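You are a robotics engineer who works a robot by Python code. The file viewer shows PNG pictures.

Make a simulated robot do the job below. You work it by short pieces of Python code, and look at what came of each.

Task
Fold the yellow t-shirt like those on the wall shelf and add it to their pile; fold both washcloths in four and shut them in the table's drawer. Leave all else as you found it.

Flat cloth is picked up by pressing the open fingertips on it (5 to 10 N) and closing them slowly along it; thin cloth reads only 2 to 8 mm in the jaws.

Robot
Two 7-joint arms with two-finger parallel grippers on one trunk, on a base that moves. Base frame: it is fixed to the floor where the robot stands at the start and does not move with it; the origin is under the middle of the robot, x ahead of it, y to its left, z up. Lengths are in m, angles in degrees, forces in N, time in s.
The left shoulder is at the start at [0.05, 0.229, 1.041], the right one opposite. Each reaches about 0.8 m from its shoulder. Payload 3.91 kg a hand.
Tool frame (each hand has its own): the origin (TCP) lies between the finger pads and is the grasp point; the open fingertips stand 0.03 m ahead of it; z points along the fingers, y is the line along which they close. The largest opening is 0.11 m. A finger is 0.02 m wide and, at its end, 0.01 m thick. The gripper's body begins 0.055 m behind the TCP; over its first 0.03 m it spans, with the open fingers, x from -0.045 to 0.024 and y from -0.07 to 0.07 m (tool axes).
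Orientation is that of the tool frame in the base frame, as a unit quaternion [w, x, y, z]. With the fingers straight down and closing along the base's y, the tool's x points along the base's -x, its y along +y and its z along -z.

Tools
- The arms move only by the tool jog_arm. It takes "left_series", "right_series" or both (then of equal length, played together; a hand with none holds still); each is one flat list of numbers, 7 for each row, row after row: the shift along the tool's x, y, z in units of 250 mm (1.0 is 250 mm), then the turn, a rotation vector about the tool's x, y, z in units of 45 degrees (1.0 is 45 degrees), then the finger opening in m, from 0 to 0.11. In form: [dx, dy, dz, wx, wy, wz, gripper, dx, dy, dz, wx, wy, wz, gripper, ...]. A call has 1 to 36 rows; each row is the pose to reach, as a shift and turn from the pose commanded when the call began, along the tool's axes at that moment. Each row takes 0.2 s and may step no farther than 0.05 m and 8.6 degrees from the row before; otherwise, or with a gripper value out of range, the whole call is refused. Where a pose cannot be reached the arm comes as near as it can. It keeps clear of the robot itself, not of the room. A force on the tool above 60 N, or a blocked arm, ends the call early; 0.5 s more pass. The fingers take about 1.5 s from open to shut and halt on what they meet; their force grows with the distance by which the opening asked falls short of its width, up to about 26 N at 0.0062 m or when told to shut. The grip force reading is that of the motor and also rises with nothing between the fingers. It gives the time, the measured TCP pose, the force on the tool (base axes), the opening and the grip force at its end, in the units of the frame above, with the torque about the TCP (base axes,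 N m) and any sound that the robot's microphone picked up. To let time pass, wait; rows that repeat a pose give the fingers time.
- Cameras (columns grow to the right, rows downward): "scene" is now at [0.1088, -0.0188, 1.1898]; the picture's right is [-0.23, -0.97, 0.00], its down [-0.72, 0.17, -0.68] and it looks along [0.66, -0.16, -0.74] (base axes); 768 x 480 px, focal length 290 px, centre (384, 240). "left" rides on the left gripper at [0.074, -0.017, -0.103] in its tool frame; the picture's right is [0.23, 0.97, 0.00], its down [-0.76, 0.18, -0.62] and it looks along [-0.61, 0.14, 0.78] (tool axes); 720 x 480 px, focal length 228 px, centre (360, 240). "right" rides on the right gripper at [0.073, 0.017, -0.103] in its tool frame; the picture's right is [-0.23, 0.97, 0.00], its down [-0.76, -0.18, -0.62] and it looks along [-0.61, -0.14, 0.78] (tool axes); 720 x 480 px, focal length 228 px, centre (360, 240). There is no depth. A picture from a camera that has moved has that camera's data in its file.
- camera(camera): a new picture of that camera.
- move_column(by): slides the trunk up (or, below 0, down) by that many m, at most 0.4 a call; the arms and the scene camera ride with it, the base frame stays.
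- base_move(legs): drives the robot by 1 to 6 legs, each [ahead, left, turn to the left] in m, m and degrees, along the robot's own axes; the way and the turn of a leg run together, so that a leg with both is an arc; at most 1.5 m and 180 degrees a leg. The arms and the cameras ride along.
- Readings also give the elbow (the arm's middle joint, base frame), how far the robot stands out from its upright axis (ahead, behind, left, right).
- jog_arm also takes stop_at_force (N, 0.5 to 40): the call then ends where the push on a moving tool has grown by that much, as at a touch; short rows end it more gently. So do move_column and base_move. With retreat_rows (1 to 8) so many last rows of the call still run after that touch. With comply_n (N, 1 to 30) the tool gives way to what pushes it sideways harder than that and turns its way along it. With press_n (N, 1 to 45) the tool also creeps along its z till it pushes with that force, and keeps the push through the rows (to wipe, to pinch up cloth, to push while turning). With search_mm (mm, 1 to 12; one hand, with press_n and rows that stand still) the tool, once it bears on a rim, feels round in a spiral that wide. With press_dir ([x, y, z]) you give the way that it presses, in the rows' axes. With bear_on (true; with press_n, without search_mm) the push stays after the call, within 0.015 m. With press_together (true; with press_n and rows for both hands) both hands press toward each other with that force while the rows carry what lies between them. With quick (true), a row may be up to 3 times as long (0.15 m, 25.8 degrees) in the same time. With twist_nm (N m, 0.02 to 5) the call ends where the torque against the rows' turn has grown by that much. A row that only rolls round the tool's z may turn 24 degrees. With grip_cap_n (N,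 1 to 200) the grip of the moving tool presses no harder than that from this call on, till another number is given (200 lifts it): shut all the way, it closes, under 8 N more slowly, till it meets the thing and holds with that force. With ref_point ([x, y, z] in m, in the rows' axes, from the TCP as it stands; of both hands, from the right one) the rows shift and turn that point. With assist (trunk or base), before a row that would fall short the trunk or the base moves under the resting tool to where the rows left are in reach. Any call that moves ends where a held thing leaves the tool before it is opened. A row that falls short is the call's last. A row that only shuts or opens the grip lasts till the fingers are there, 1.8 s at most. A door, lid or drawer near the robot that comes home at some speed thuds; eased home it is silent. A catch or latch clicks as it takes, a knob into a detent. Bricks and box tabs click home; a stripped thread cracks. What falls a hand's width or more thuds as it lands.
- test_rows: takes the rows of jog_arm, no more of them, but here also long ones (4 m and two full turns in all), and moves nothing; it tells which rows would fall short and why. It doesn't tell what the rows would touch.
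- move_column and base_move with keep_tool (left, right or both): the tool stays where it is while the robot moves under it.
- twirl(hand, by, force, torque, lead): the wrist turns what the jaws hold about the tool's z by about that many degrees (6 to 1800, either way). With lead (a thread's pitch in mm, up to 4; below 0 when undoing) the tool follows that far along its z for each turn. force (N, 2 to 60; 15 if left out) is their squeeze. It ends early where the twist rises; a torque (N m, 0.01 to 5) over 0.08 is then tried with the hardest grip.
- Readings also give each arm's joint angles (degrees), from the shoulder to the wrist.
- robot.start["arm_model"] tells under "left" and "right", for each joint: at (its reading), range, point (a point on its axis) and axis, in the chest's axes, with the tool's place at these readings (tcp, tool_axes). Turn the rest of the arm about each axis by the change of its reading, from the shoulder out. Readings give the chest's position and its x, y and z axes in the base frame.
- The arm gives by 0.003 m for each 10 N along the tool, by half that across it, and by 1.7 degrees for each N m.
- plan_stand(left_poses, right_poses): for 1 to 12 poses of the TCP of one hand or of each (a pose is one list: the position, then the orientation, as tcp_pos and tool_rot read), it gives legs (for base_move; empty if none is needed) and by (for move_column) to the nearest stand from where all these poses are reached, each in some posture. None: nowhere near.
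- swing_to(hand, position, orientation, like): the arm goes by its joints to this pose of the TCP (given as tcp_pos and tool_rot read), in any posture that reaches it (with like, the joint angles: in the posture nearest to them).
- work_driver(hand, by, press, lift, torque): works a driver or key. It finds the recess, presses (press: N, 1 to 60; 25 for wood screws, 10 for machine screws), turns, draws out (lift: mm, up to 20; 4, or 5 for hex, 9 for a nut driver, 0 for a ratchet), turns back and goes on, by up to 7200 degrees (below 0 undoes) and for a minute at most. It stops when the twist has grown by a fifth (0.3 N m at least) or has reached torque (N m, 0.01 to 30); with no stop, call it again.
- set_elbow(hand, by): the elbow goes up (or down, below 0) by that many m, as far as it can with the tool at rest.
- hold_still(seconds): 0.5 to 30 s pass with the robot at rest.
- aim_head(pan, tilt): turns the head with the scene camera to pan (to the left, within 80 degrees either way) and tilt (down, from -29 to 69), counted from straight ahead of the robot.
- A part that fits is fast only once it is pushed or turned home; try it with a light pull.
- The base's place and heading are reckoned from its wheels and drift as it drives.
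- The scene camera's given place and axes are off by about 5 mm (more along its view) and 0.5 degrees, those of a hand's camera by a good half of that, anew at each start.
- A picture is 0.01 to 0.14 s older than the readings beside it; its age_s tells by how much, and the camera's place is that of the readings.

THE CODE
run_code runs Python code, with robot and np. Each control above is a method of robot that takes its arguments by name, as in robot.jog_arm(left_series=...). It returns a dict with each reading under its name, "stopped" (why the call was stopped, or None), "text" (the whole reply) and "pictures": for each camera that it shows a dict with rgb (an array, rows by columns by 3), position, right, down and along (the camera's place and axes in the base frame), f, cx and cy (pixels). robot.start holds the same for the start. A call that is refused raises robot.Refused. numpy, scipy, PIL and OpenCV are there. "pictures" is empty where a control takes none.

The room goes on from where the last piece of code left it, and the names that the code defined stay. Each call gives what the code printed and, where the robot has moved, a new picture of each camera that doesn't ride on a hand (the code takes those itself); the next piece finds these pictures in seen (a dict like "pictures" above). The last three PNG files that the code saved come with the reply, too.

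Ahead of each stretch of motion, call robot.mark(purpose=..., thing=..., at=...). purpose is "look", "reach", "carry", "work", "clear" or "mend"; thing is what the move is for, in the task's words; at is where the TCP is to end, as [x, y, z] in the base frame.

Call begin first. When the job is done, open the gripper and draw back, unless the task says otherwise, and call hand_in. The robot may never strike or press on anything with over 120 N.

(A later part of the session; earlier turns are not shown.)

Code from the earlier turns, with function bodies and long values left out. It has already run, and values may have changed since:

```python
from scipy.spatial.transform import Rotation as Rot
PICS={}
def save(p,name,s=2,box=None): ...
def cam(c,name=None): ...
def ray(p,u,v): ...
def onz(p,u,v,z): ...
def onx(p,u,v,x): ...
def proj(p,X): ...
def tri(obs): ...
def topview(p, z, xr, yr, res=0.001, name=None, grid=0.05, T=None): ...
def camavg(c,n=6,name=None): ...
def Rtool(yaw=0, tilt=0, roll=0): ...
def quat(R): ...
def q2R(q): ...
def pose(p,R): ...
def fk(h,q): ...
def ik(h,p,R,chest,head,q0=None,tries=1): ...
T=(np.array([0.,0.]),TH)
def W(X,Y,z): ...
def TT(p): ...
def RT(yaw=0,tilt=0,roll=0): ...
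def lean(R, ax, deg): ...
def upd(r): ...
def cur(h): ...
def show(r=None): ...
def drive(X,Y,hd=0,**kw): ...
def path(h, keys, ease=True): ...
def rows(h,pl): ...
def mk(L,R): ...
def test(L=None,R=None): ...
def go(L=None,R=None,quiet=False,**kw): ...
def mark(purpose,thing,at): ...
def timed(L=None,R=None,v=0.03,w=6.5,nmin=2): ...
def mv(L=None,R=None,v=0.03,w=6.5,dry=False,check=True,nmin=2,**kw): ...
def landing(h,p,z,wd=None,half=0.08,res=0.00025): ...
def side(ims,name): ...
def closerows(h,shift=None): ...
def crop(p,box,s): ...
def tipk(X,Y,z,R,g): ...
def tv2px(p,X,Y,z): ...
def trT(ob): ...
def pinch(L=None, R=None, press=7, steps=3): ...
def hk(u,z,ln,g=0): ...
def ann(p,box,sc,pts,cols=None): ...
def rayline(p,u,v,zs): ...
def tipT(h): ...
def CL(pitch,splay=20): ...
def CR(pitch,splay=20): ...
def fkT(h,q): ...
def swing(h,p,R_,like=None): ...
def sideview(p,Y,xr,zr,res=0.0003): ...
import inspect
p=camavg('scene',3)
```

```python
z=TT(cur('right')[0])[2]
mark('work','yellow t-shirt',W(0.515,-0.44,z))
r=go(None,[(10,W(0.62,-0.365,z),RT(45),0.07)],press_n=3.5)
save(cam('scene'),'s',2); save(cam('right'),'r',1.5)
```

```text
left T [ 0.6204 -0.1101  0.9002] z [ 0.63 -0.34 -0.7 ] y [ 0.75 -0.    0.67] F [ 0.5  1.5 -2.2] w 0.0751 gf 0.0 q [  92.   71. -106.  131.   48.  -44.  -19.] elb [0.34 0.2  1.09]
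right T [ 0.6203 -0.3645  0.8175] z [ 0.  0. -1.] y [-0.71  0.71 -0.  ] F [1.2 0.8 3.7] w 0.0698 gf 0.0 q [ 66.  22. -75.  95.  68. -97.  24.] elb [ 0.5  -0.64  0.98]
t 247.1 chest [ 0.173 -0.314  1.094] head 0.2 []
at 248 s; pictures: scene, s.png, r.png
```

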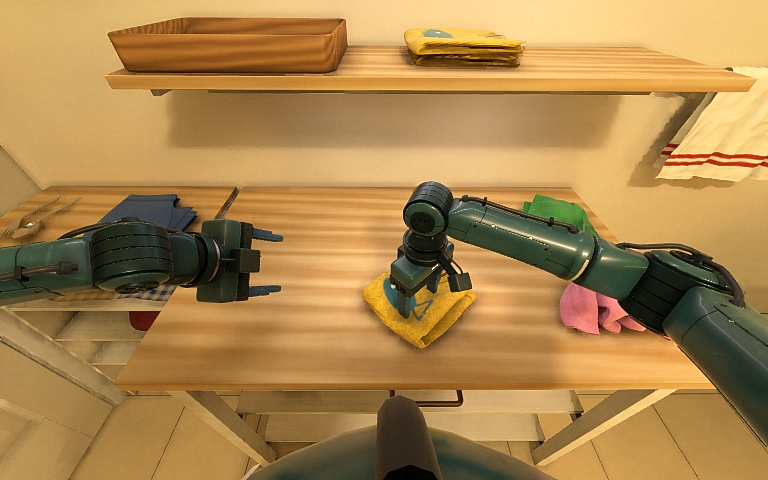

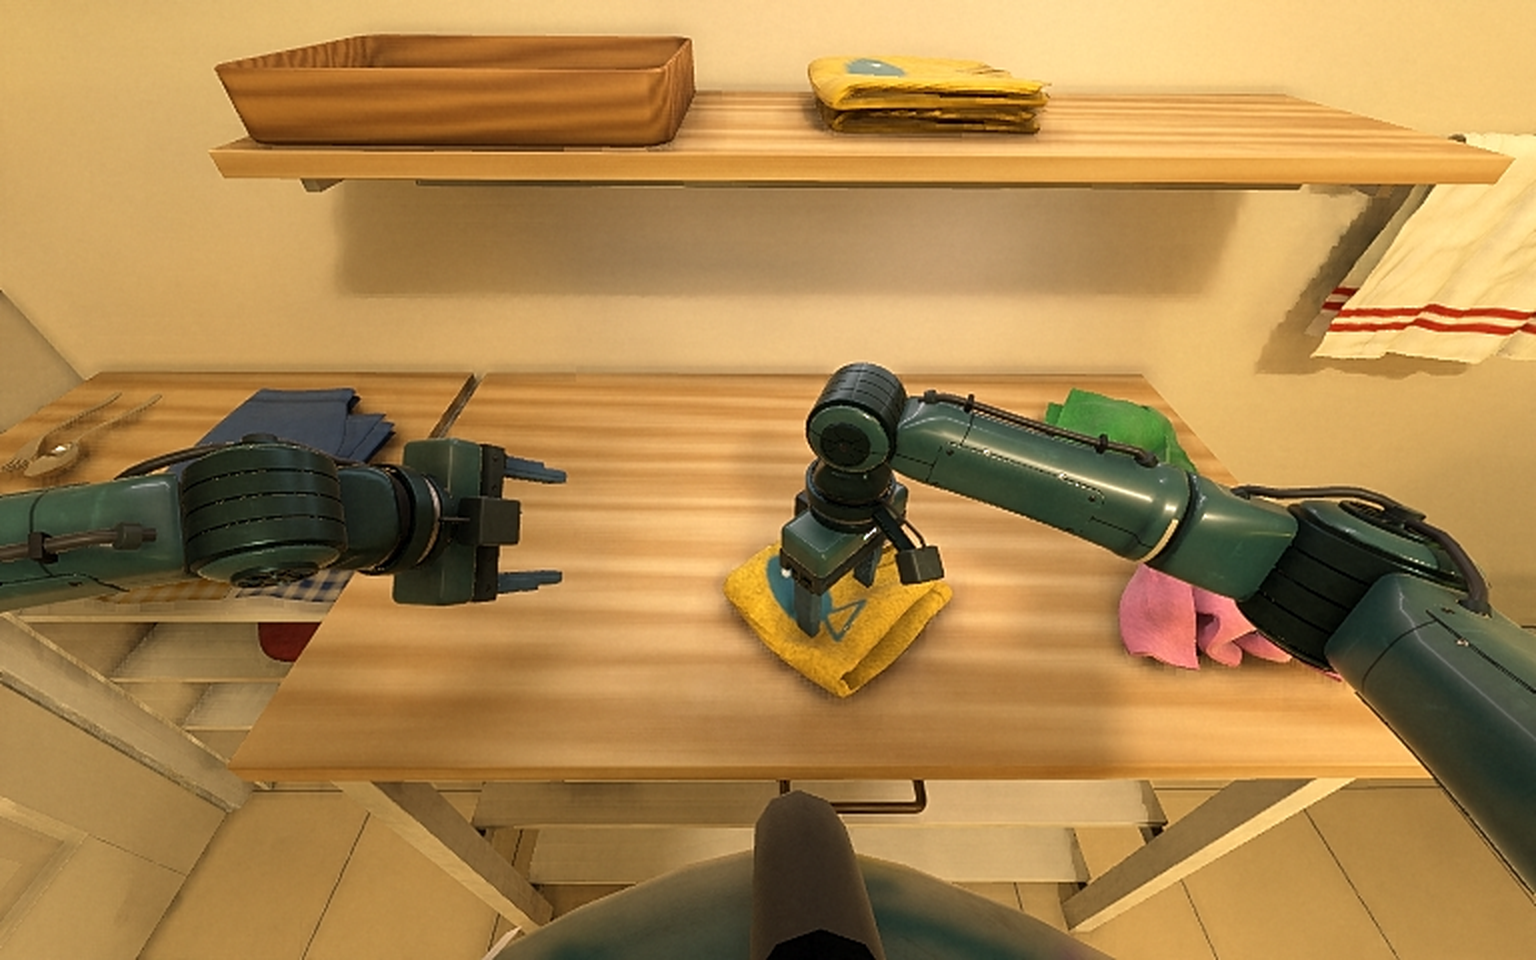

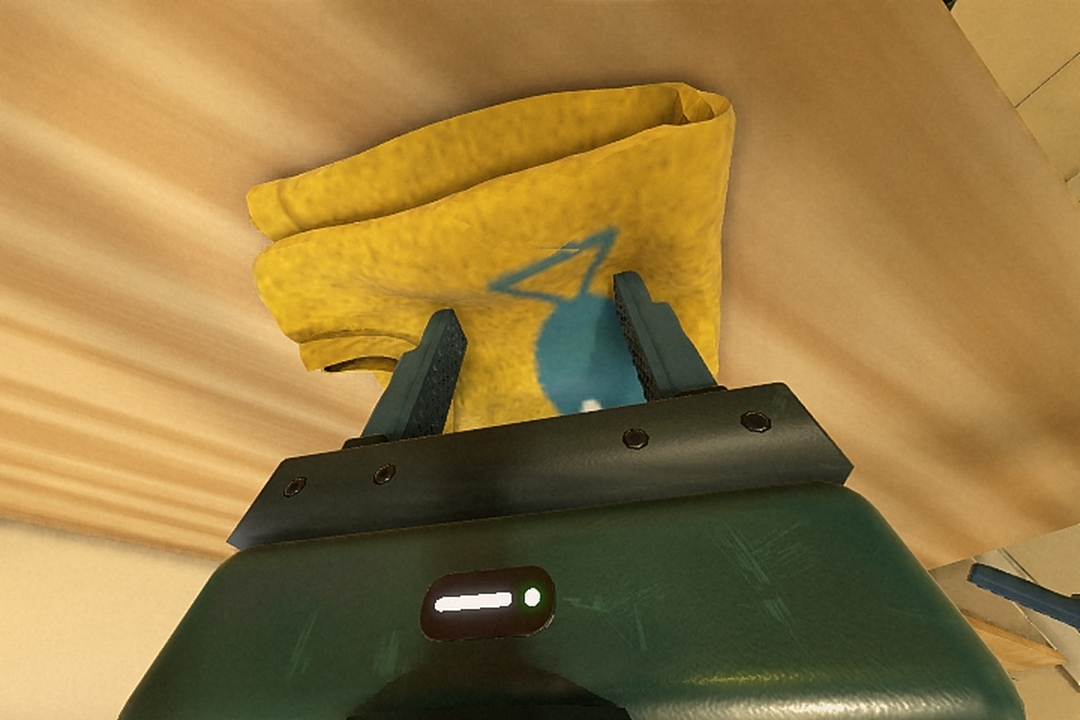

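```python
z=TT(cur('right')[0])[2]
r=go(None,[(7,W(0.565,-0.42,z),RT(8),0.07),(5,W(0.512,-0.44,z),RT(0),0.07)],press_n=3.5)
p=camavg('scene',3); save(p,'s',2); pr=cam('right'); save(pr,'r',1.5)
topview(p,0.79,(0.35,0.7),(-0.62,-0.27),0.0005,'tv',0.05,T)
```

```text
left T [ 0.6205 -0.1102  0.9001] z [ 0.63 -0.34 -0.7 ] y [ 0.75 -0.    0.67] F [ 0.7  1.5 -1.8] w 0.0751 gf 0.1 q [  92.   71. -106.  131.   48.  -44.  -19.] elb [0.34 0.2  1.09]
right T [ 0.5117 -0.44    0.8187] z [-0.01  0.   -1.  ] y [0.01 1.   0.  ] F [0.6 0.1 2.5] w 0.0698 gf 0.0 q [  54.   40.  -68.  125.   66. -102.   78.] elb [ 0.43 -0.72  0.95]
t 253.8 chest [ 0.173 -0.314  1.094] head 0.2 []
at 255 s; pictures: scene, s.png, r.png, tv.png
```

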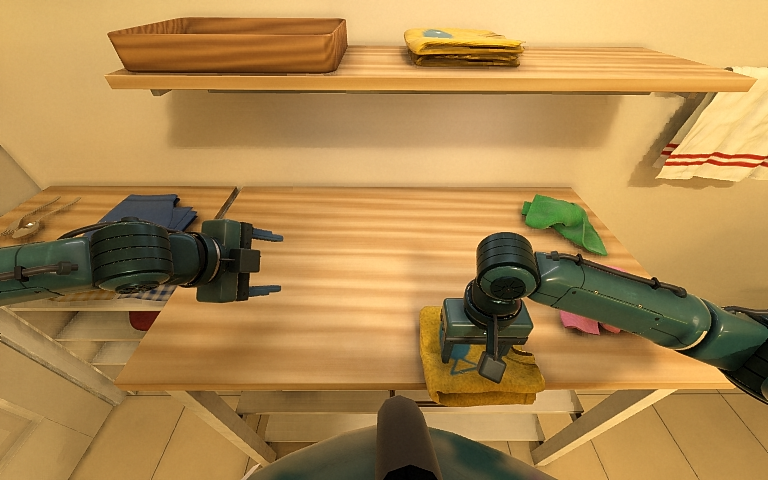

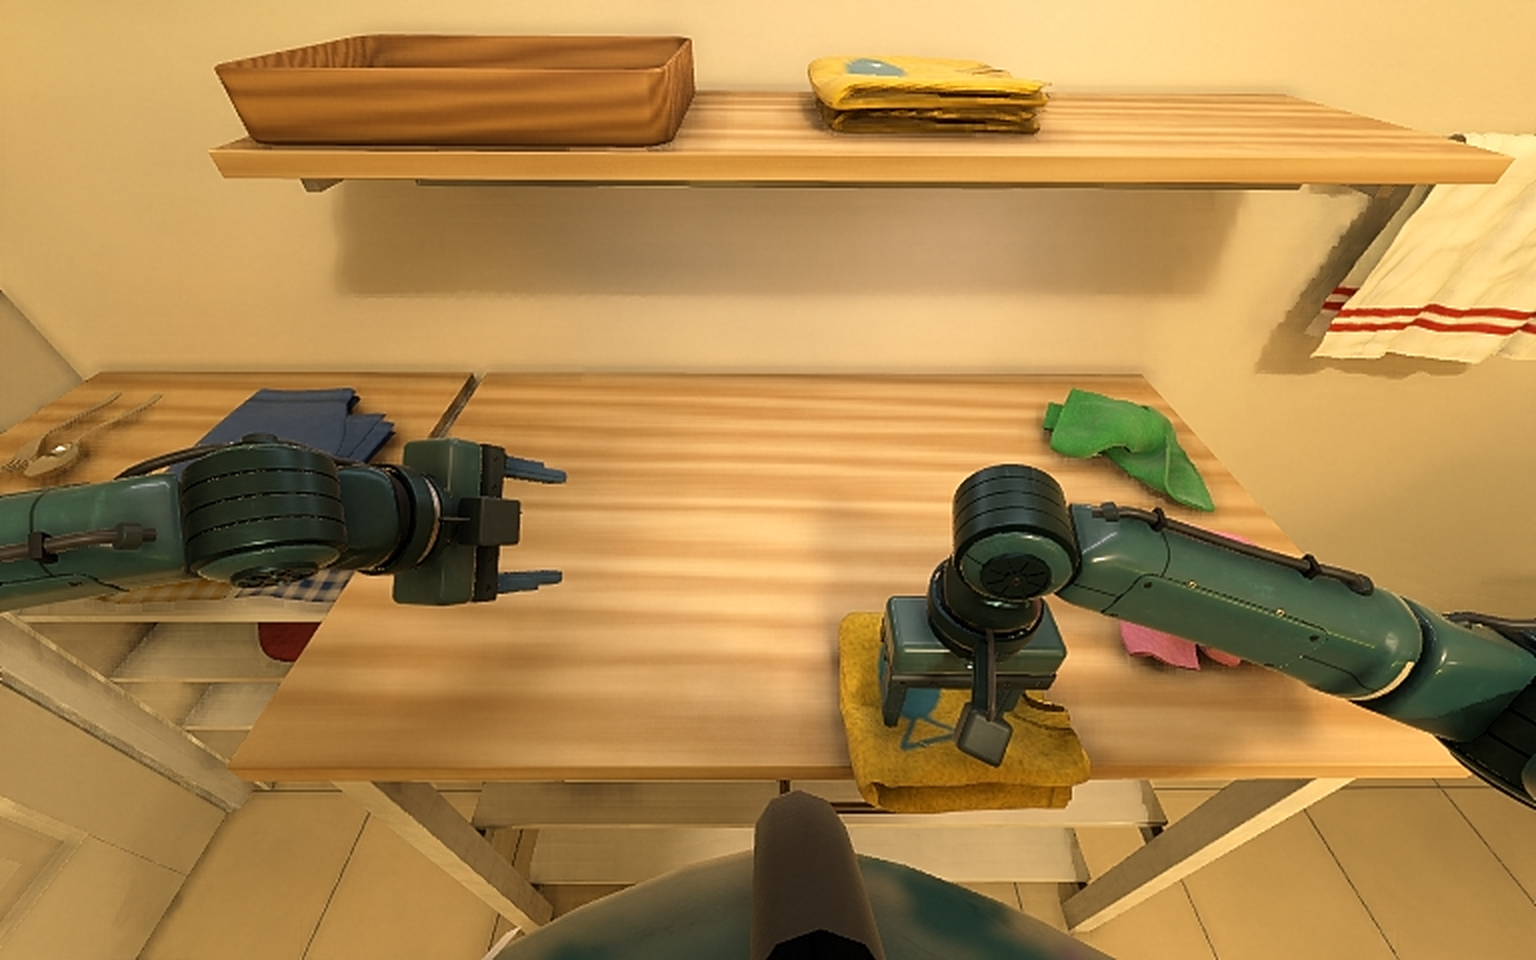

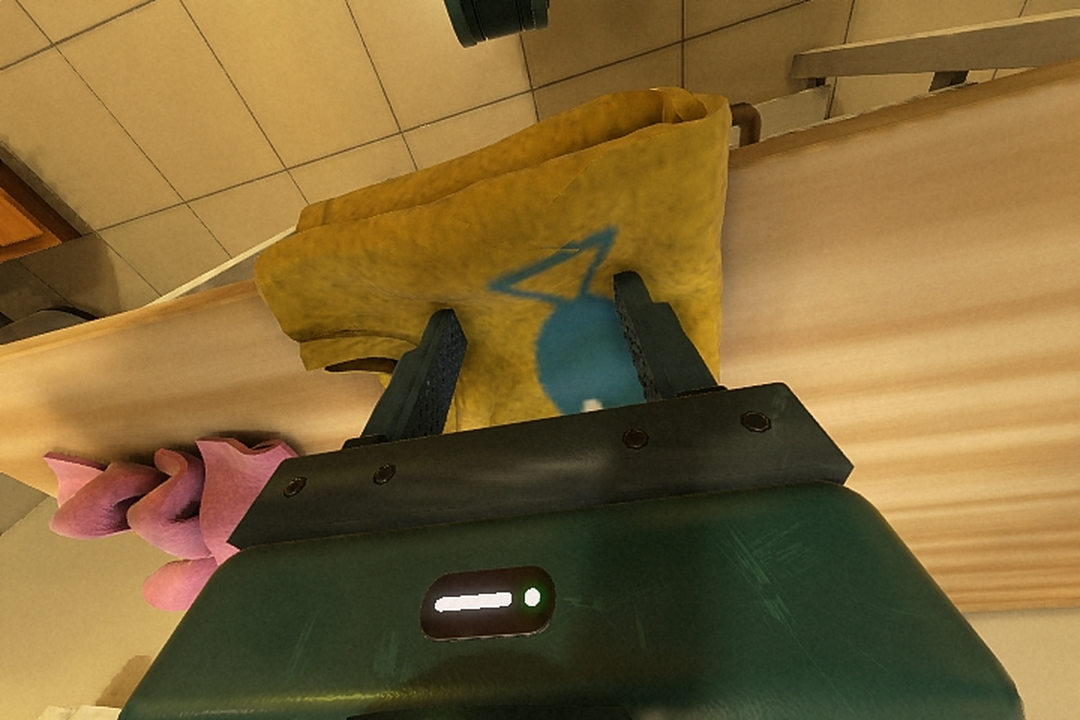

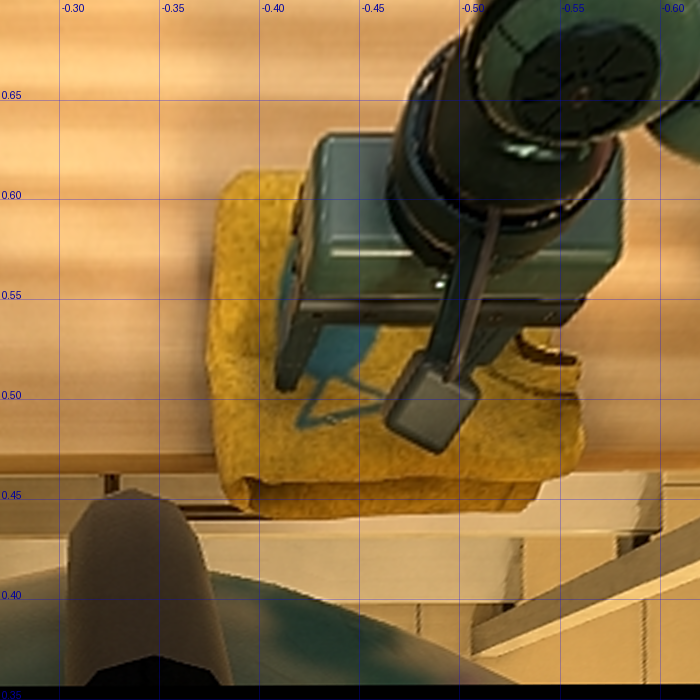

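```python
for nm,a,b in [('bot collar',(1068,805),(302,206)),('top collar',(1082,782),(268,243)),('bot fold',(878,808),(678,87)),('top fold',(860,783),(724,105)),('fish tail',(904,748),(613,229))]:
    print(nm,trT([(p,a[0]/2,a[1]/2),(pr,b[0]/1.5,b[1]/1.5)]))
print('edge from right cam',[np.round(TT(onz(pr,u/1.5,v/1.5,0.778)),3) for u,v in [(735,168),(1000,93),(245,282),(100,322)]])
print('edge from scene',[np.round(TT(onz(p,u/2,v/2,0.778)),3) for u,v in [(800,768),(1150,767)]])
```

```text
bot collar (array([ 0.4581, -0.5499,  0.7447]), [array([-2.1,  2.6]), array([-3.6,  6.4])])
top collar (array([ 0.4666, -0.5578,  0.7678]), [array([-1.1,  2.9]), array([-1.5,  6.8])])
bot fold (array([ 0.4431, -0.3891,  0.8045]), [array([-1.7, -3. ]), array([ -6. , -10.1])])
top fold (array([ 0.4523, -0.3787,  0.8142]), [array([-0.1, -0.1]), array([-0.2, -0.3])])
fish tail (array([ 0.471 , -0.4109,  0.8289]), [array([-0.1, -0.2]), array([-0.3, -0.7])])
edge from right cam [array([ 0.478, -0.358,  0.778]), array([ 0.475, -0.275,  0.778]), array([ 0.474, -0.567,  0.778]), array([ 0.475, -0.651,  0.778])]
edge from scene [array([ 0.477, -0.338,  0.778]), array([ 0.478, -0.614,  0.778])]
at 255 s; pictures: none, as the robot has not moved
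```

```python
print(np.round(TT(pr['position']),3))
for nm,b,z in [('bot collar',(302,206),0.77),('top collar',(268,243),0.795),('top mid',(480,180),0.80),('bot mid',(480,140),0.775),('bot fold',(678,87),0.78),('top fold',(724,105),0.805),('fold at edge',(729,160),0.79)]:
    print(nm,np.round(TT(onz(pr,b[0]/1.5,b[1]/1.5,z)),3))
topview(pr,0.79,(0.38,0.56),(-0.6,-0.32),0.0003,'tv',0.02,T)
```

```text
[ 0.439 -0.423  0.921]
bot collar [ 0.453 -0.527  0.77 ]
top collar [ 0.459 -0.53   0.795]
top mid [ 0.456 -0.447  0.8  ]
bot mid [ 0.448 -0.447  0.775]
bot fold [ 0.448 -0.379  0.78 ]
top fold [ 0.454 -0.375  0.805]
fold at edge [ 0.471 -0.365  0.79 ]
at 255 s; pictures: tv.png
```

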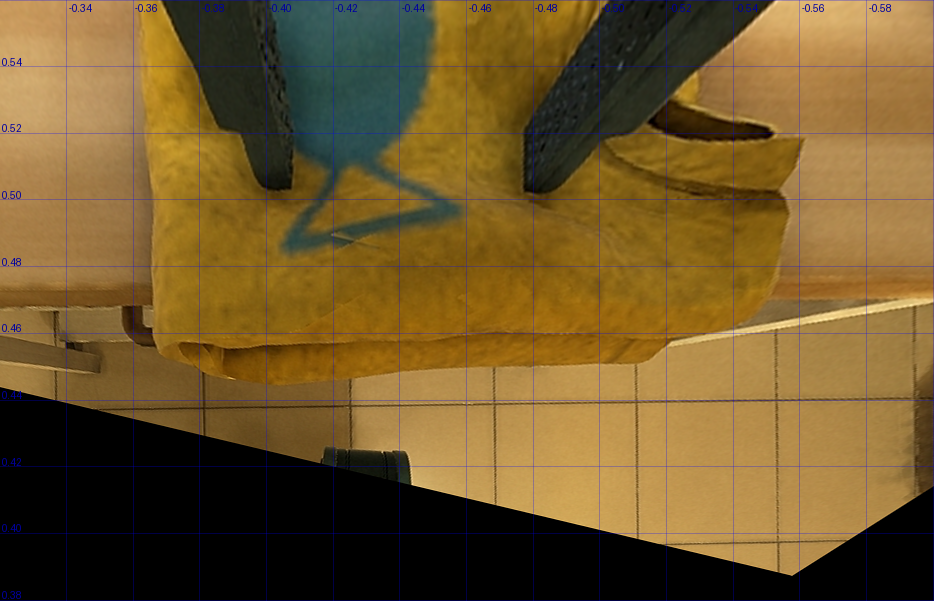

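```python
mark('reach','yellow t-shirt',W(0.435,-0.385,0.785))
r=drive(0.02,-0.445,0,keep_tool='right'); show(r)
p=camavg('scene',3); save(p,'s',2); pl=cam('left'); save(pl,'l',1.5)
```

```text
left T [ 0.4688 -0.2409  0.9003] z [ 0.63 -0.34 -0.7 ] y [ 0.75 -0.    0.67] F [ 0.5  1.2 -2.2] w 0.0751 gf 0.1 q [  92.   71. -106.  131.   48.  -44.  -19.] elb [0.19 0.07 1.09]
right T [ 0.5131 -0.4395  0.8177] z [-0.01  0.   -1.  ] y [0.01 1.   0.  ] F [-1.2 -0.3  2.7] w 0.0698 gf 0.1 q [ 66.   7. -70.  75.  62. -99.  62.] elb [ 0.36 -0.69  0.97]
t 260.0 chest [ 0.021 -0.444  1.094] head 0.2 []
at 260 s; pictures: scene, s.png, l.png
```

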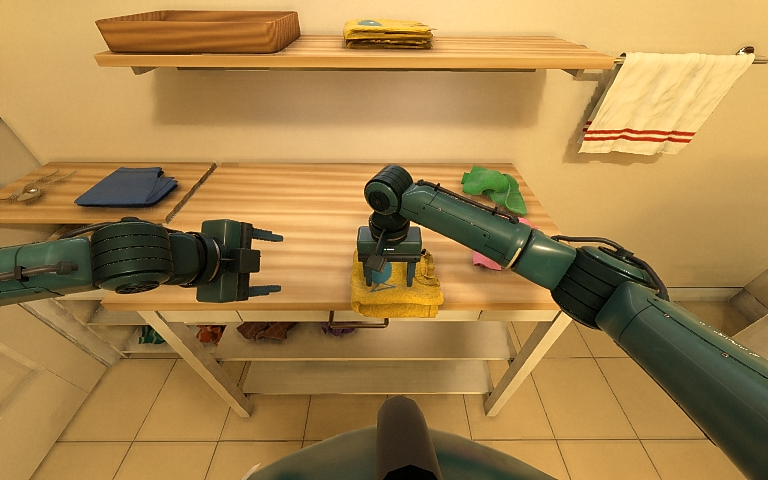

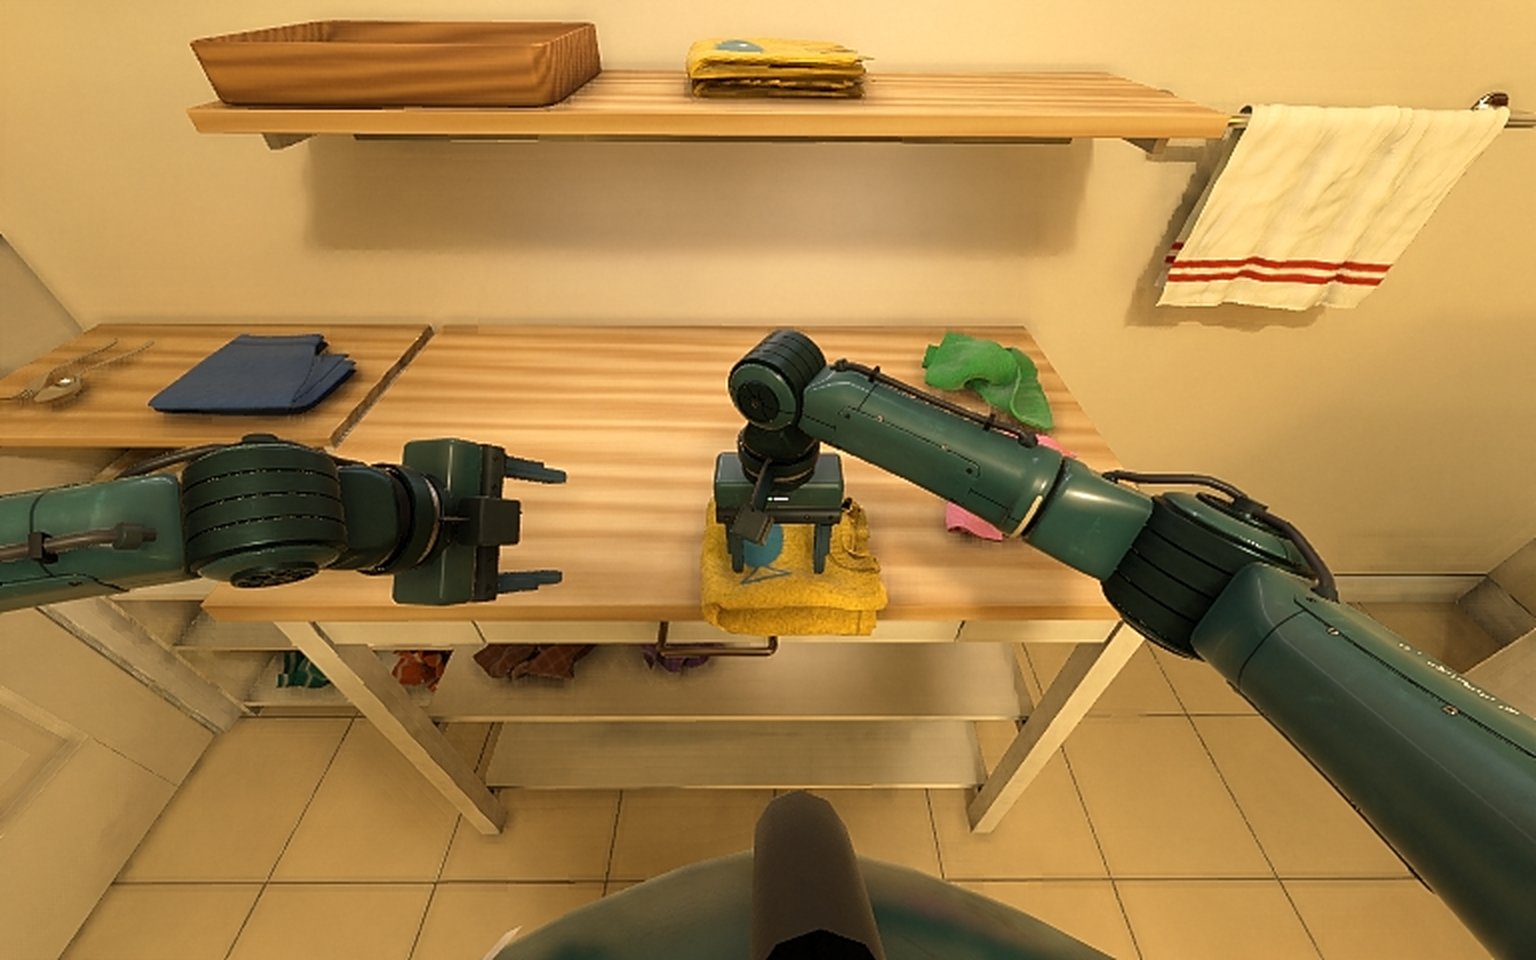

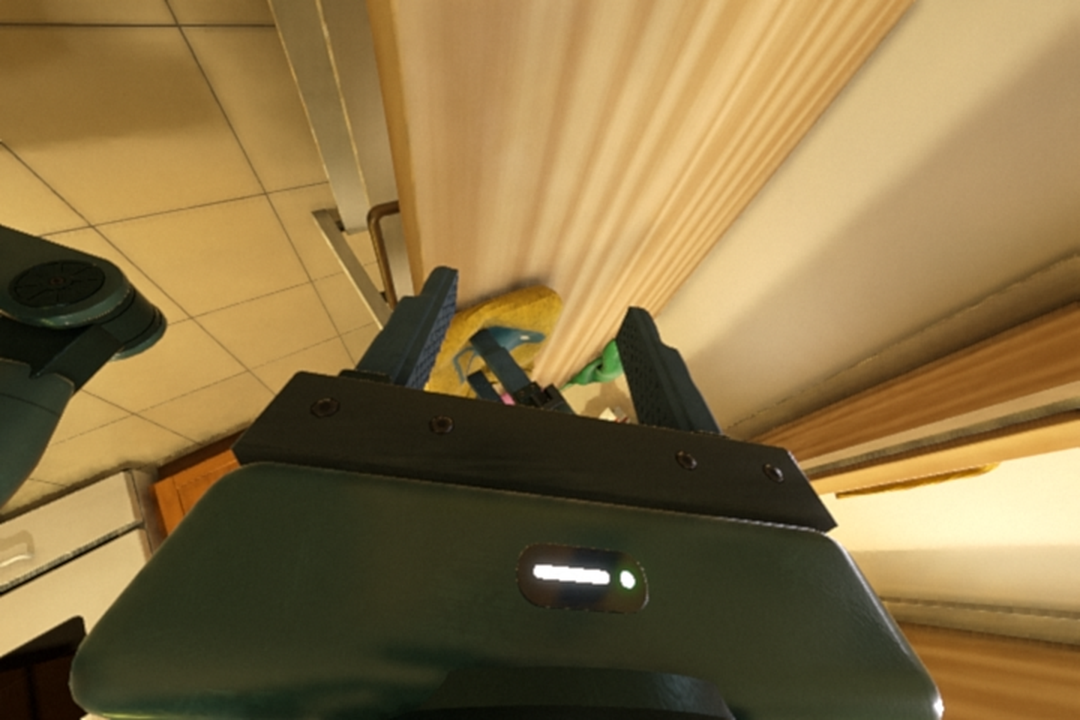

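```python
print('handle L corner',trT([(p,665/2,652/2),(pl,373/1.5,213/1.5)]))
PICS['h1']=p; PICS['h1l']=pl
pr0=TT(cur('right')[0])
mark('reach','yellow t-shirt',W(0.385,-0.37,0.785))
r=mv([(W(0.41,-0.30,0.85),CL(62),0.08),tipk(0.408,-0.377,0.781,CL(80),0.08)],
     [(W(0.503,pr0[1],pr0[2]),RT(0),0.07),(W(0.493,pr0[1],pr0[2]),RT(0),0.07)],v=0.025)
p=camavg('scene',3); save(p,'s',3,(280,200,520,360)); pl=cam('left'); save(pl,'l',1.5); pr=cam('right'); topview(pr,0.79,(0.36,0.54),(-0.6,-0.32),0.0003,'tv',0.02,T)
```

```text
handle L corner (array([ 0.4796, -0.3317,  0.6947]), [array([ 0.1, -0.3]), array([-0.5, -0.2])])
left T [ 0.3806 -0.3674  0.7857] z [ 0.93 -0.34 -0.16] y [0.17 0.   0.99] F [ 1.3  2.9 -2.9] w 0.0782 gf 0.1 q [  45.   42. -112.  124.  -54.  -77.   18.] elb [ 0.24 -0.02  0.92]
right T [ 0.4936 -0.44    0.8179] z [-0.  0. -1.] y [-0.  1.  0.] F [0.9 0.1 2.7] w 0.0698 gf 0.0 q [  64.    9.  -70.   81.   62. -100.   65.] elb [ 0.35 -0.7   0.97]
t 262.0 chest [ 0.021 -0.444  1.094] head 0.2 []
at 263 s; pictures: scene, s.png, l.png, tv.png
```

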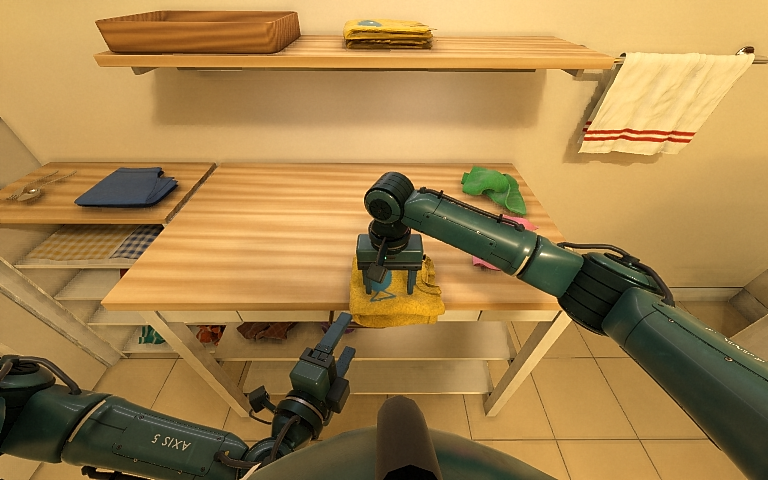

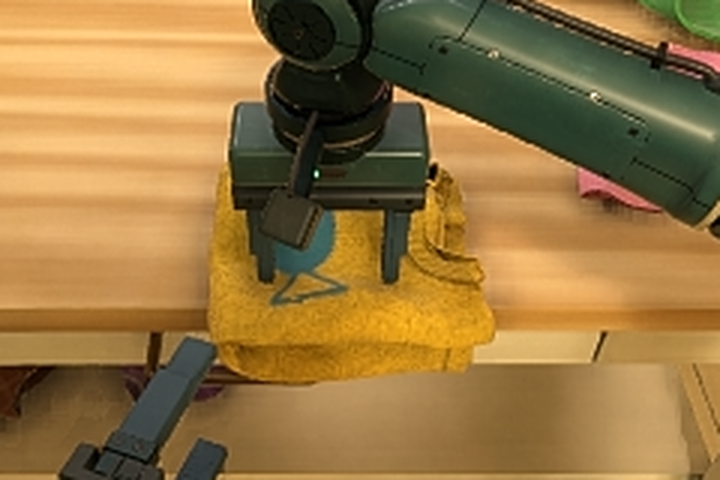

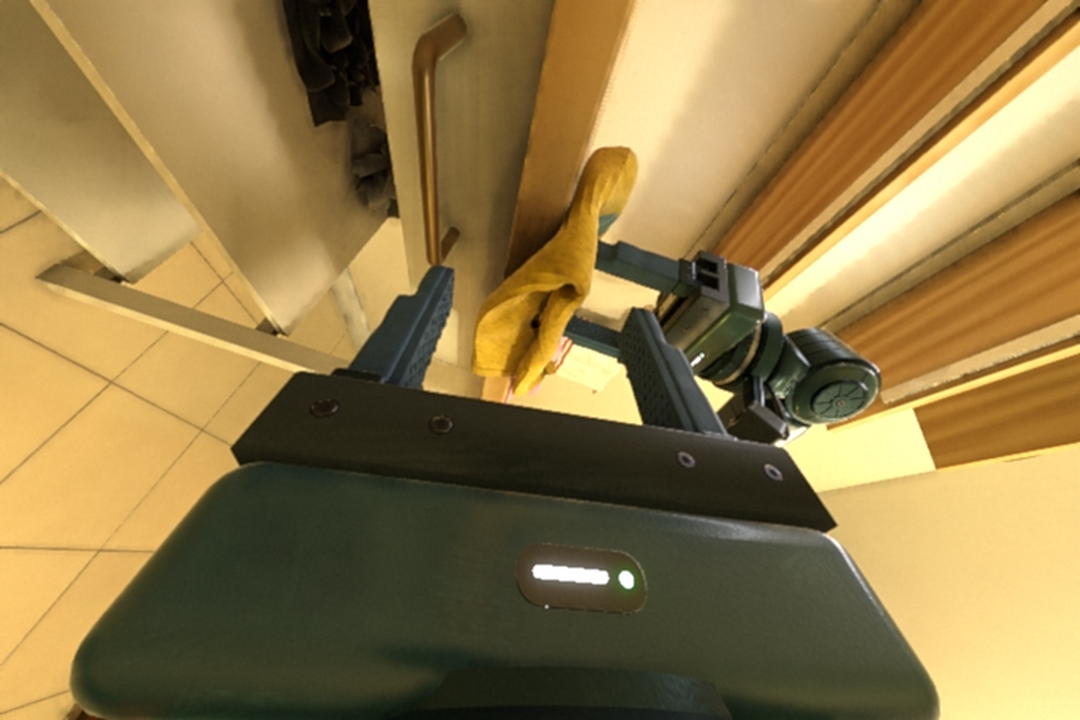

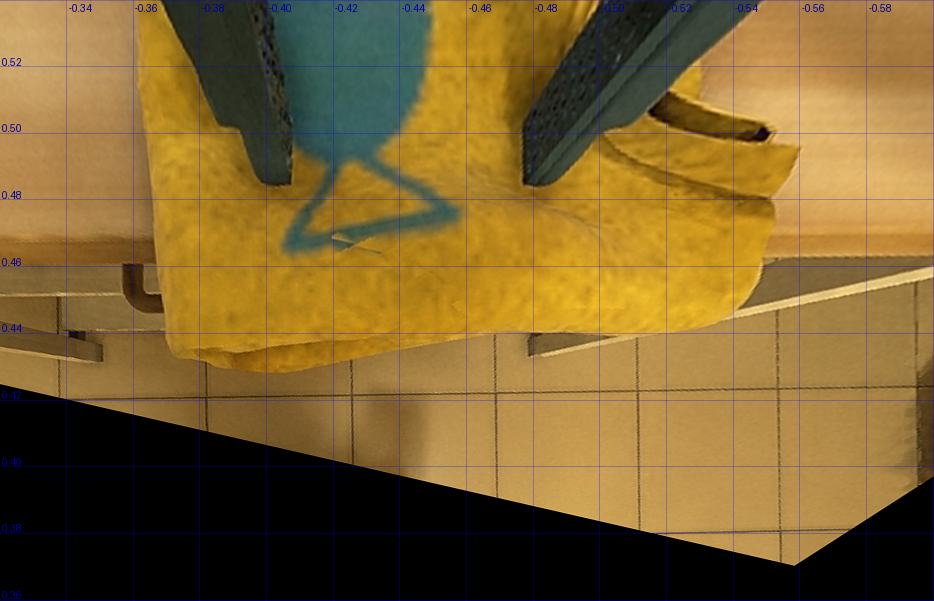

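```python
def S3(u,v): return (p,280+u/3,200+v/3)
print('bot fold',trT([S3(268,381),(pl,484/1.5,312/1.5)]))
print('bot collar',trT([S3(470,371),(pl,477/1.5,372/1.5)]))
print('top collar',trT([S3(488,342),(pl,520/1.5,392/1.5)]))
print('top fold',trT([S3(218,345),(pl,583/1.5,290/1.5)]))
h1=PICS['h1']; h1l=PICS['h1l']
print('handle Lc',trT([(h1,665/2,652/2),(h1l,373/1.5,213/1.5),(pl,423/1.5,58/1.5)]))
print('handle Lbase',trT([(h1l,397/1.5,207/1.5),(pl,458/1.5,28/1.5)]))
print('handle Rc',trT([(h1,773/2,652/2),(pl,435/1.5,257/1.5)]))
PICS['h2l']=pl
im=sideview(pl,-0.398,(0.38,0.52),(0.70,0.85)); 
print(type(im))
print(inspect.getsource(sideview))
```

```text
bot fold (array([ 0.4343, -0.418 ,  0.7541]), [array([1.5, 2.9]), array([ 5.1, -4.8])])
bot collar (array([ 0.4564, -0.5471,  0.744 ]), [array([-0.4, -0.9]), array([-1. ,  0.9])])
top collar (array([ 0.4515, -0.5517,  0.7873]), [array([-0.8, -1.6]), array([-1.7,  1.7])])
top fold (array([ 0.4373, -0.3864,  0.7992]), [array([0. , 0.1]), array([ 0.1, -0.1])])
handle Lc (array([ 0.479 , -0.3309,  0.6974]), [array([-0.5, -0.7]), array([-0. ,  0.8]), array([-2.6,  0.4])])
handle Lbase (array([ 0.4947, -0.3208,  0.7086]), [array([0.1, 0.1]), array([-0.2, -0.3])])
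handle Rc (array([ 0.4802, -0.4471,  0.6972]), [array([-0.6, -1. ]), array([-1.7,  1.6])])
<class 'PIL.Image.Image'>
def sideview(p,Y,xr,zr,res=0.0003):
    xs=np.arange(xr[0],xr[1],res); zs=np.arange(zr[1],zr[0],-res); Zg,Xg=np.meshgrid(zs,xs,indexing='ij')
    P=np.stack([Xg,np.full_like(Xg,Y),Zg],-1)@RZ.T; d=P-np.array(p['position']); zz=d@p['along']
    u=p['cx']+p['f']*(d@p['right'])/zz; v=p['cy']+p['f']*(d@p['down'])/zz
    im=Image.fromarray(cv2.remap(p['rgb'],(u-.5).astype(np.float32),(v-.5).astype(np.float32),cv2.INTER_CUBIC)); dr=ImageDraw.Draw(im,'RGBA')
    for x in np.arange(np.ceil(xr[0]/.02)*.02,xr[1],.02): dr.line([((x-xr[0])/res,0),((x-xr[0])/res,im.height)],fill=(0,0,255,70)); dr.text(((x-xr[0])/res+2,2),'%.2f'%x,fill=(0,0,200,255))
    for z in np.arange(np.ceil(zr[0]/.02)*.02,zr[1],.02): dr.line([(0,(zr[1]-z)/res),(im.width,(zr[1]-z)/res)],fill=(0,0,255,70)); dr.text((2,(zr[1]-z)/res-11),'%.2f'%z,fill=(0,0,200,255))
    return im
at 263 s; pictures: none, as the robot has not moved
```

```python
mark('reach','yellow t-shirt',tipk(0.463,-0.399,0.79,CL(80),0)[0])
r=mv([tipk(0.458,-0.397,0.777,CL(80),0.08)],None,v=0.018)
ks=[tipk(0.458+0.006*s,-0.397-0.002*s,0.777+0.013*s,CL(80),float(g)) for s,g in [(0.15,0.068),(0.3,0.056),(0.5,0.044),(0.7,0.032),(0.85,0.02),(1,0.008),(1,0),(1,0)]]
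r=go(ks,None)
p=camavg('scene',3); save(p,'s',3,(280,200,520,360)); pl=cam('left'); save(pl,'l',1.5)
```

```text
left T [ 0.4301 -0.3862  0.7823] z [ 0.92 -0.35 -0.17] y [0.18 0.   0.98] F [ 1.3  2.4 -2.9] w 0.0782 gf 0.0 q [  50.   38. -109.  118.  -47.  -71.   20.] elb [ 0.26 -0.04  0.92]
right T [ 0.4936 -0.4401  0.8179] z [-0.  0. -1.] y [-0.  1.  0.] F [0.9 0.3 2.7] w 0.0698 gf 0.1 q [  64.    9.  -70.   81.   62. -100.   65.] elb [ 0.35 -0.7   0.97]
t 264.8 chest [ 0.021 -0.444  1.094] head 0.2 []
left T [ 0.4363 -0.3886  0.7939] z [ 0.92 -0.34 -0.16] y [0.17 0.   0.98] F [ 1.2  2.4 -3.3] w 0.0086 gf 10.6 q [  51.   38. -108.  118.  -45.  -71.   18.] elb [ 0.27 -0.04  0.93]
right T [ 0.4938 -0.4401  0.818 ] z [-0.  0. -1.] y [-0.  1.  0.] F [1.3 0.2 3. ] w 0.0698 gf 0.0 q [  64.    9.  -70.   81.   62. -100.   65.] elb [ 0.35 -0.7   0.97]
t 271.6 chest [ 0.021 -0.444  1.094] head 0.2 []
at 272 s; pictures: scene, s.png, l.png
```

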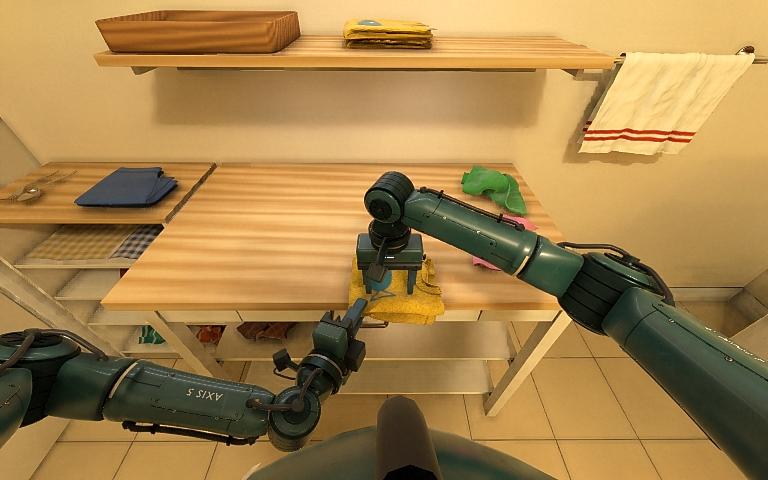

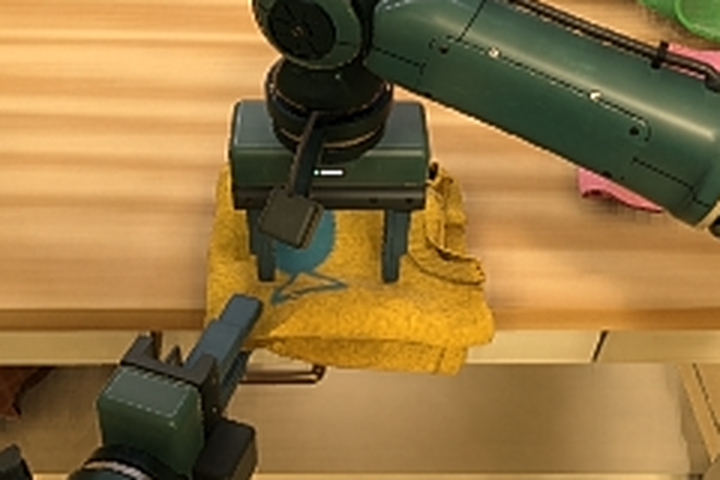

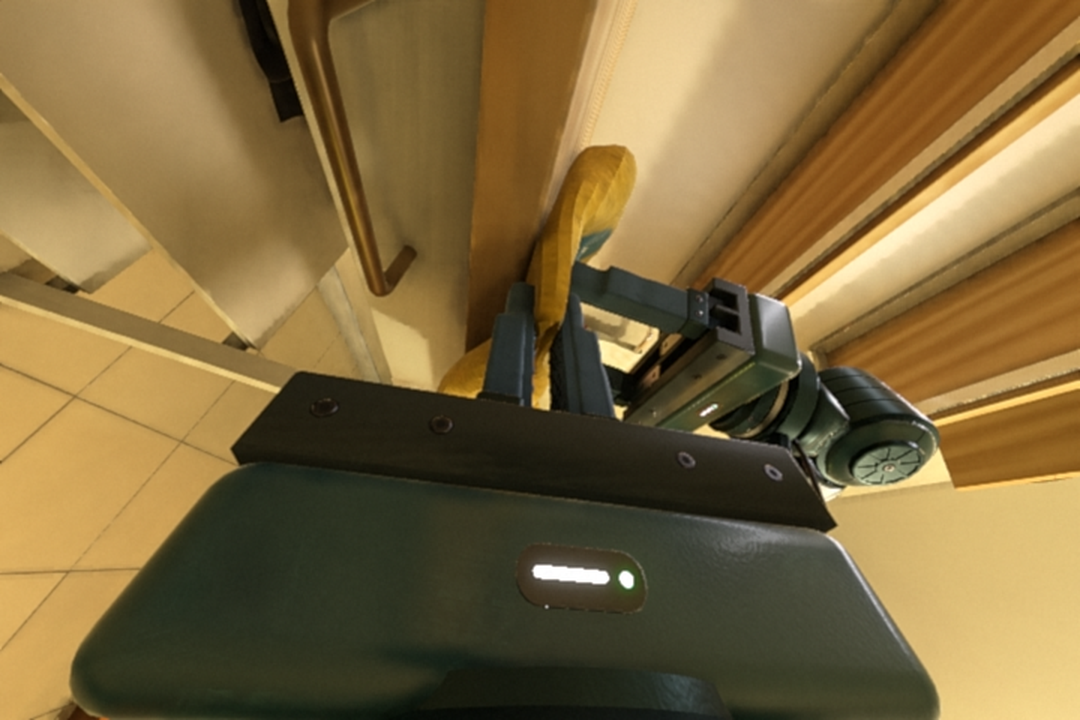

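```python
mark('reach','yellow t-shirt',tipk(0.408,-0.517,0.772,CR(80),0)[0])
def slerpR(A,B,s): return A@Rot.from_rotvec(Rot.from_matrix(A.T@B).as_rotvec()*s).as_matrix()
A=RT(0); B=CR(80)
ks=[(W(0.492,-0.445,0.862),slerpR(A,B,0.03),0.07),(W(0.44,-0.53,0.875),slerpR(A,B,0.45),0.085),(W(0.385,-0.545,0.83),slerpR(A,B,0.8),0.085),tipk(0.408,-0.518,0.772,CR(80),0.085)]
r=mv(None,ks,v=0.028,w=7)
p=camavg('scene',3); save(p,'s',3,(280,200,520,360)); pr=cam('right'); save(pr,'r',1.5)
```

```text
left T [ 0.4364 -0.3886  0.7938] z [ 0.92 -0.34 -0.16] y [0.17 0.   0.98] F [ 1.2  2.4 -2.9] w 0.0086 gf 10.8 q [  51.   38. -108.  118.  -45.  -71.   18.] elb [ 0.27 -0.04  0.93]
right T [ 0.3795 -0.5278  0.7762] z [ 0.93  0.34 -0.16] y [-0.17 -0.   -0.99] F [0.1 0.3 0.4] w 0.0859 gf 0.1 q [  66.   30. -138.  123.  -45.  -94.   34.] elb [ 0.32 -0.82  0.97]
t 276.4 chest [ 0.021 -0.444  1.095] head 0.2 []
at 276 s; pictures: scene, s.png, r.png
```

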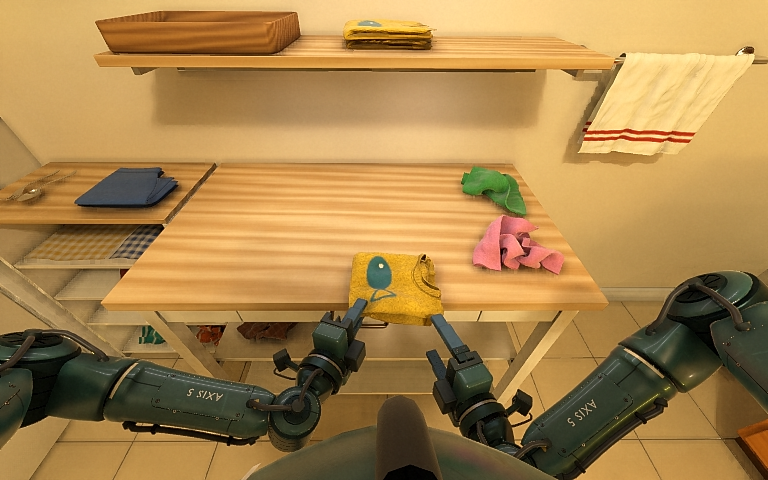

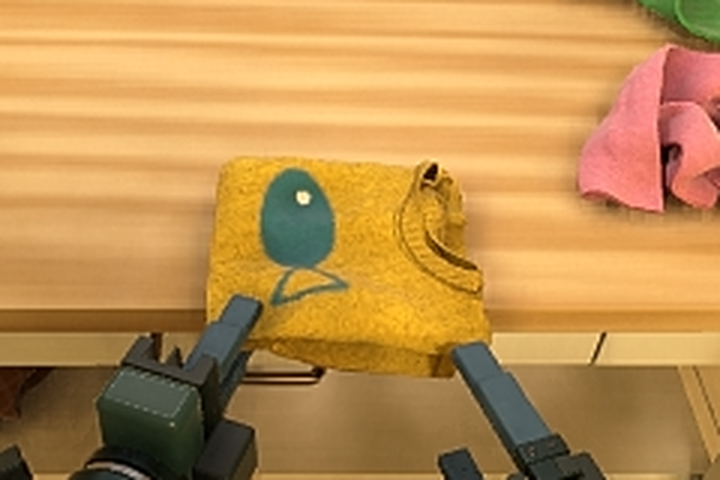

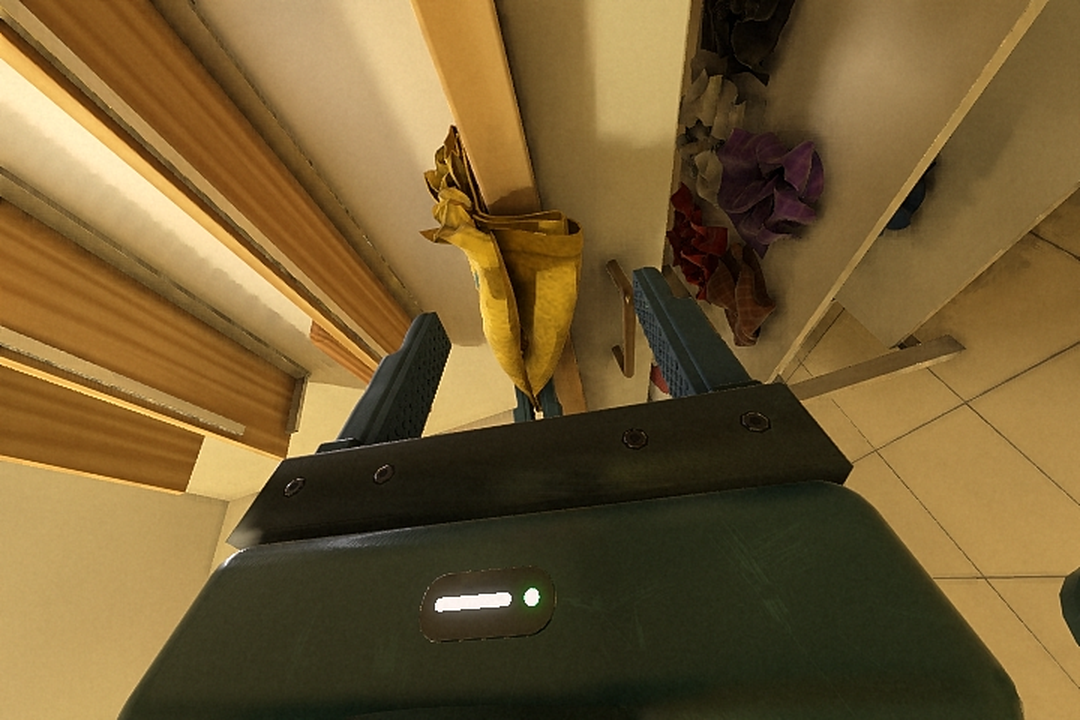

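```python
print('bot collar corner',trT([S3(456,376),(pr,578/1.5,228/1.5)]))
print('top collar',trT([S3(489,340),(pr,468/1.5,228/1.5)]))
for nm,u,v in [('bot edge',578,290),('bot edge',563,345),('top edge',510,300),('top edge',520,350)]:
    for Y in (-0.50,-0.47):
        o=TT(pr['position']); d=TT(ray(pr,u/1.5,v/1.5)); s=(Y-o[1])/d[1]; print(nm,Y,np.round(o+s*d,3))
# table edge from the right camera: top front edge line (z=0.778) and bottom (0.748)
for u,v,z in [(412,0,0.778),(458,130,0.778),(495,0,0.748),(537,190,0.748)]:
    print(np.round(TT(onz(pr,u/1.5,v/1.5,z)),3))
print('handle Rc',trT([(h1,773/2,652/2),(PICS['h2l'],435/1.5,257/1.5),(pr,628/1.5,292/1.5)]))
print('handle Lc',trT([(h1,665/2,652/2),(h1l,373/1.5,213/1.5),(PICS['h2l'],423/1.5,58/1.5),(pr,628/1.5,372/1.5)]))
print('handle Rbase',trT([(PICS['h2l'],453/1.5,235/1.5),(pr,611/1.5,264/1.5)]))
print('edge',[np.round(TT(onz(p,u,v,0.778)),3) for u,v in [(300,303.5),(500,303.5)]])
```

```text
bot collar corner (array([ 0.4418, -0.5316,  0.7471]), [array([-2.5,  3.4]), array([-8.7, -8.5])])
top collar (array([ 0.4421, -0.5476,  0.7926]), [array([-2.3,  1.9]), array([-6.9, -6.3])])
Traceback (most recent call last):
  File "code93", line 5, in <module>
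    o=TT(pr['position']); d=TT(ray(pr,u/1.5,v/1.5)); s=(Y-o[1])/d[1]; print(nm,Y,np.round(o+s*d,3))
                            ~~^^^^^^^^^^^^^^^^^^^^^
  File "code11", line 5, in TT
    def TT(p): return RZ.T@np.array(p,float)
                      ~~~~^~~~~~~~~~~~~~~~~~
ValueError: matmul: Input operand 1 has a mismatch in its core dimension 0, with gufunc signature (n?,k),(k,m?)->(n?,m?) (size 2 is different from 3)
at 276 s; pictures: none, as the robot has not moved
```

```python
def onY(pp,u,v,Y):
    o,d=ray(pp,u,v); o=TT(o); d=TT(d); return o+d*(Y-o[1])/d[1]
def onX(pp,u,v,X):
    o,d=ray(pp,u,v); o=TT(o); d=TT(d); return o+d*(X-o[0])/d[0]
for nm,u,v in [('bot corner',578,228),('bot edge',578,290),('bot edge',563,345),('top edge',510,300),('top edge',520,350)]:
    print(nm,[np.round(onY(pr,u/1.5,v/1.5,Y),3) for Y in (-0.53,-0.50,-0.47)])
for u,v,z in [(412,0,0.778),(458,130,0.778),(495,0,0.748),(537,190,0.748)]:
    print(np.round(TT(onz(pr,u/1.5,v/1.5,z)),3))
print('handle Rc',trT([(h1,773/2,652/2),(PICS['h2l'],435/1.5,257/1.5),(pr,628/1.5,292/1.5)]))
print('handle Lc',trT([(h1,665/2,652/2),(h1l,373/1.5,213/1.5),(PICS['h2l'],423/1.5,58/1.5),(pr,628/1.5,372/1.5)]))
print('handle Rbase',trT([(PICS['h2l'],453/1.5,235/1.5),(pr,611/1.5,264/1.5)]))
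print('edge',[np.round(TT(onz(p,u,v,0.778)),3) for u,v in [(300,303.5),(500,303.5)]])
PICS['h3r']=pr
```

```text
bot corner [array([ 0.432, -0.53 ,  0.744]), array([ 0.47 , -0.5  ,  0.736]), array([ 0.507, -0.47 ,  0.728])]
bot edge [array([ 0.398, -0.53 ,  0.755]), array([ 0.424, -0.5  ,  0.75 ]), array([ 0.451, -0.47 ,  0.745])]
bot edge [array([ 0.375, -0.53 ,  0.768]), array([ 0.395, -0.5  ,  0.767]), array([ 0.416, -0.47 ,  0.766])]
top edge [array([ 0.404, -0.53 ,  0.782]), array([ 0.433, -0.5  ,  0.785]), array([ 0.462, -0.47 ,  0.788])]
top edge [array([ 0.379, -0.53 ,  0.783]), array([ 0.401, -0.5  ,  0.787]), array([ 0.422, -0.47 ,  0.79 ])]
[ 0.445 -0.61   0.778]
[ 0.425 -0.585  0.778]
[ 0.513 -0.591  0.748]
[ 0.525 -0.496  0.748]
handle Rc (array([ 0.4697, -0.4399,  0.7056]), [array([-4. ,  1.2]), array([1.7, 5.6]), array([-0.3, -6.3])])
handle Lc (array([ 0.4695, -0.3261,  0.7061]), [array([-3.9,  1. ]), array([-5.9,  3.9]), array([3.6, 0.6]), array([-0.9, -6.9])])
handle Rbase (array([ 0.4973, -0.4344,  0.7069]), [array([1.1, 0.1]), array([ 1. , -0.1])])
edge [array([ 0.478, -0.278,  0.778]), array([ 0.479, -0.671,  0.778])]
at 276 s; pictures: none, as the robot has not moved
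```

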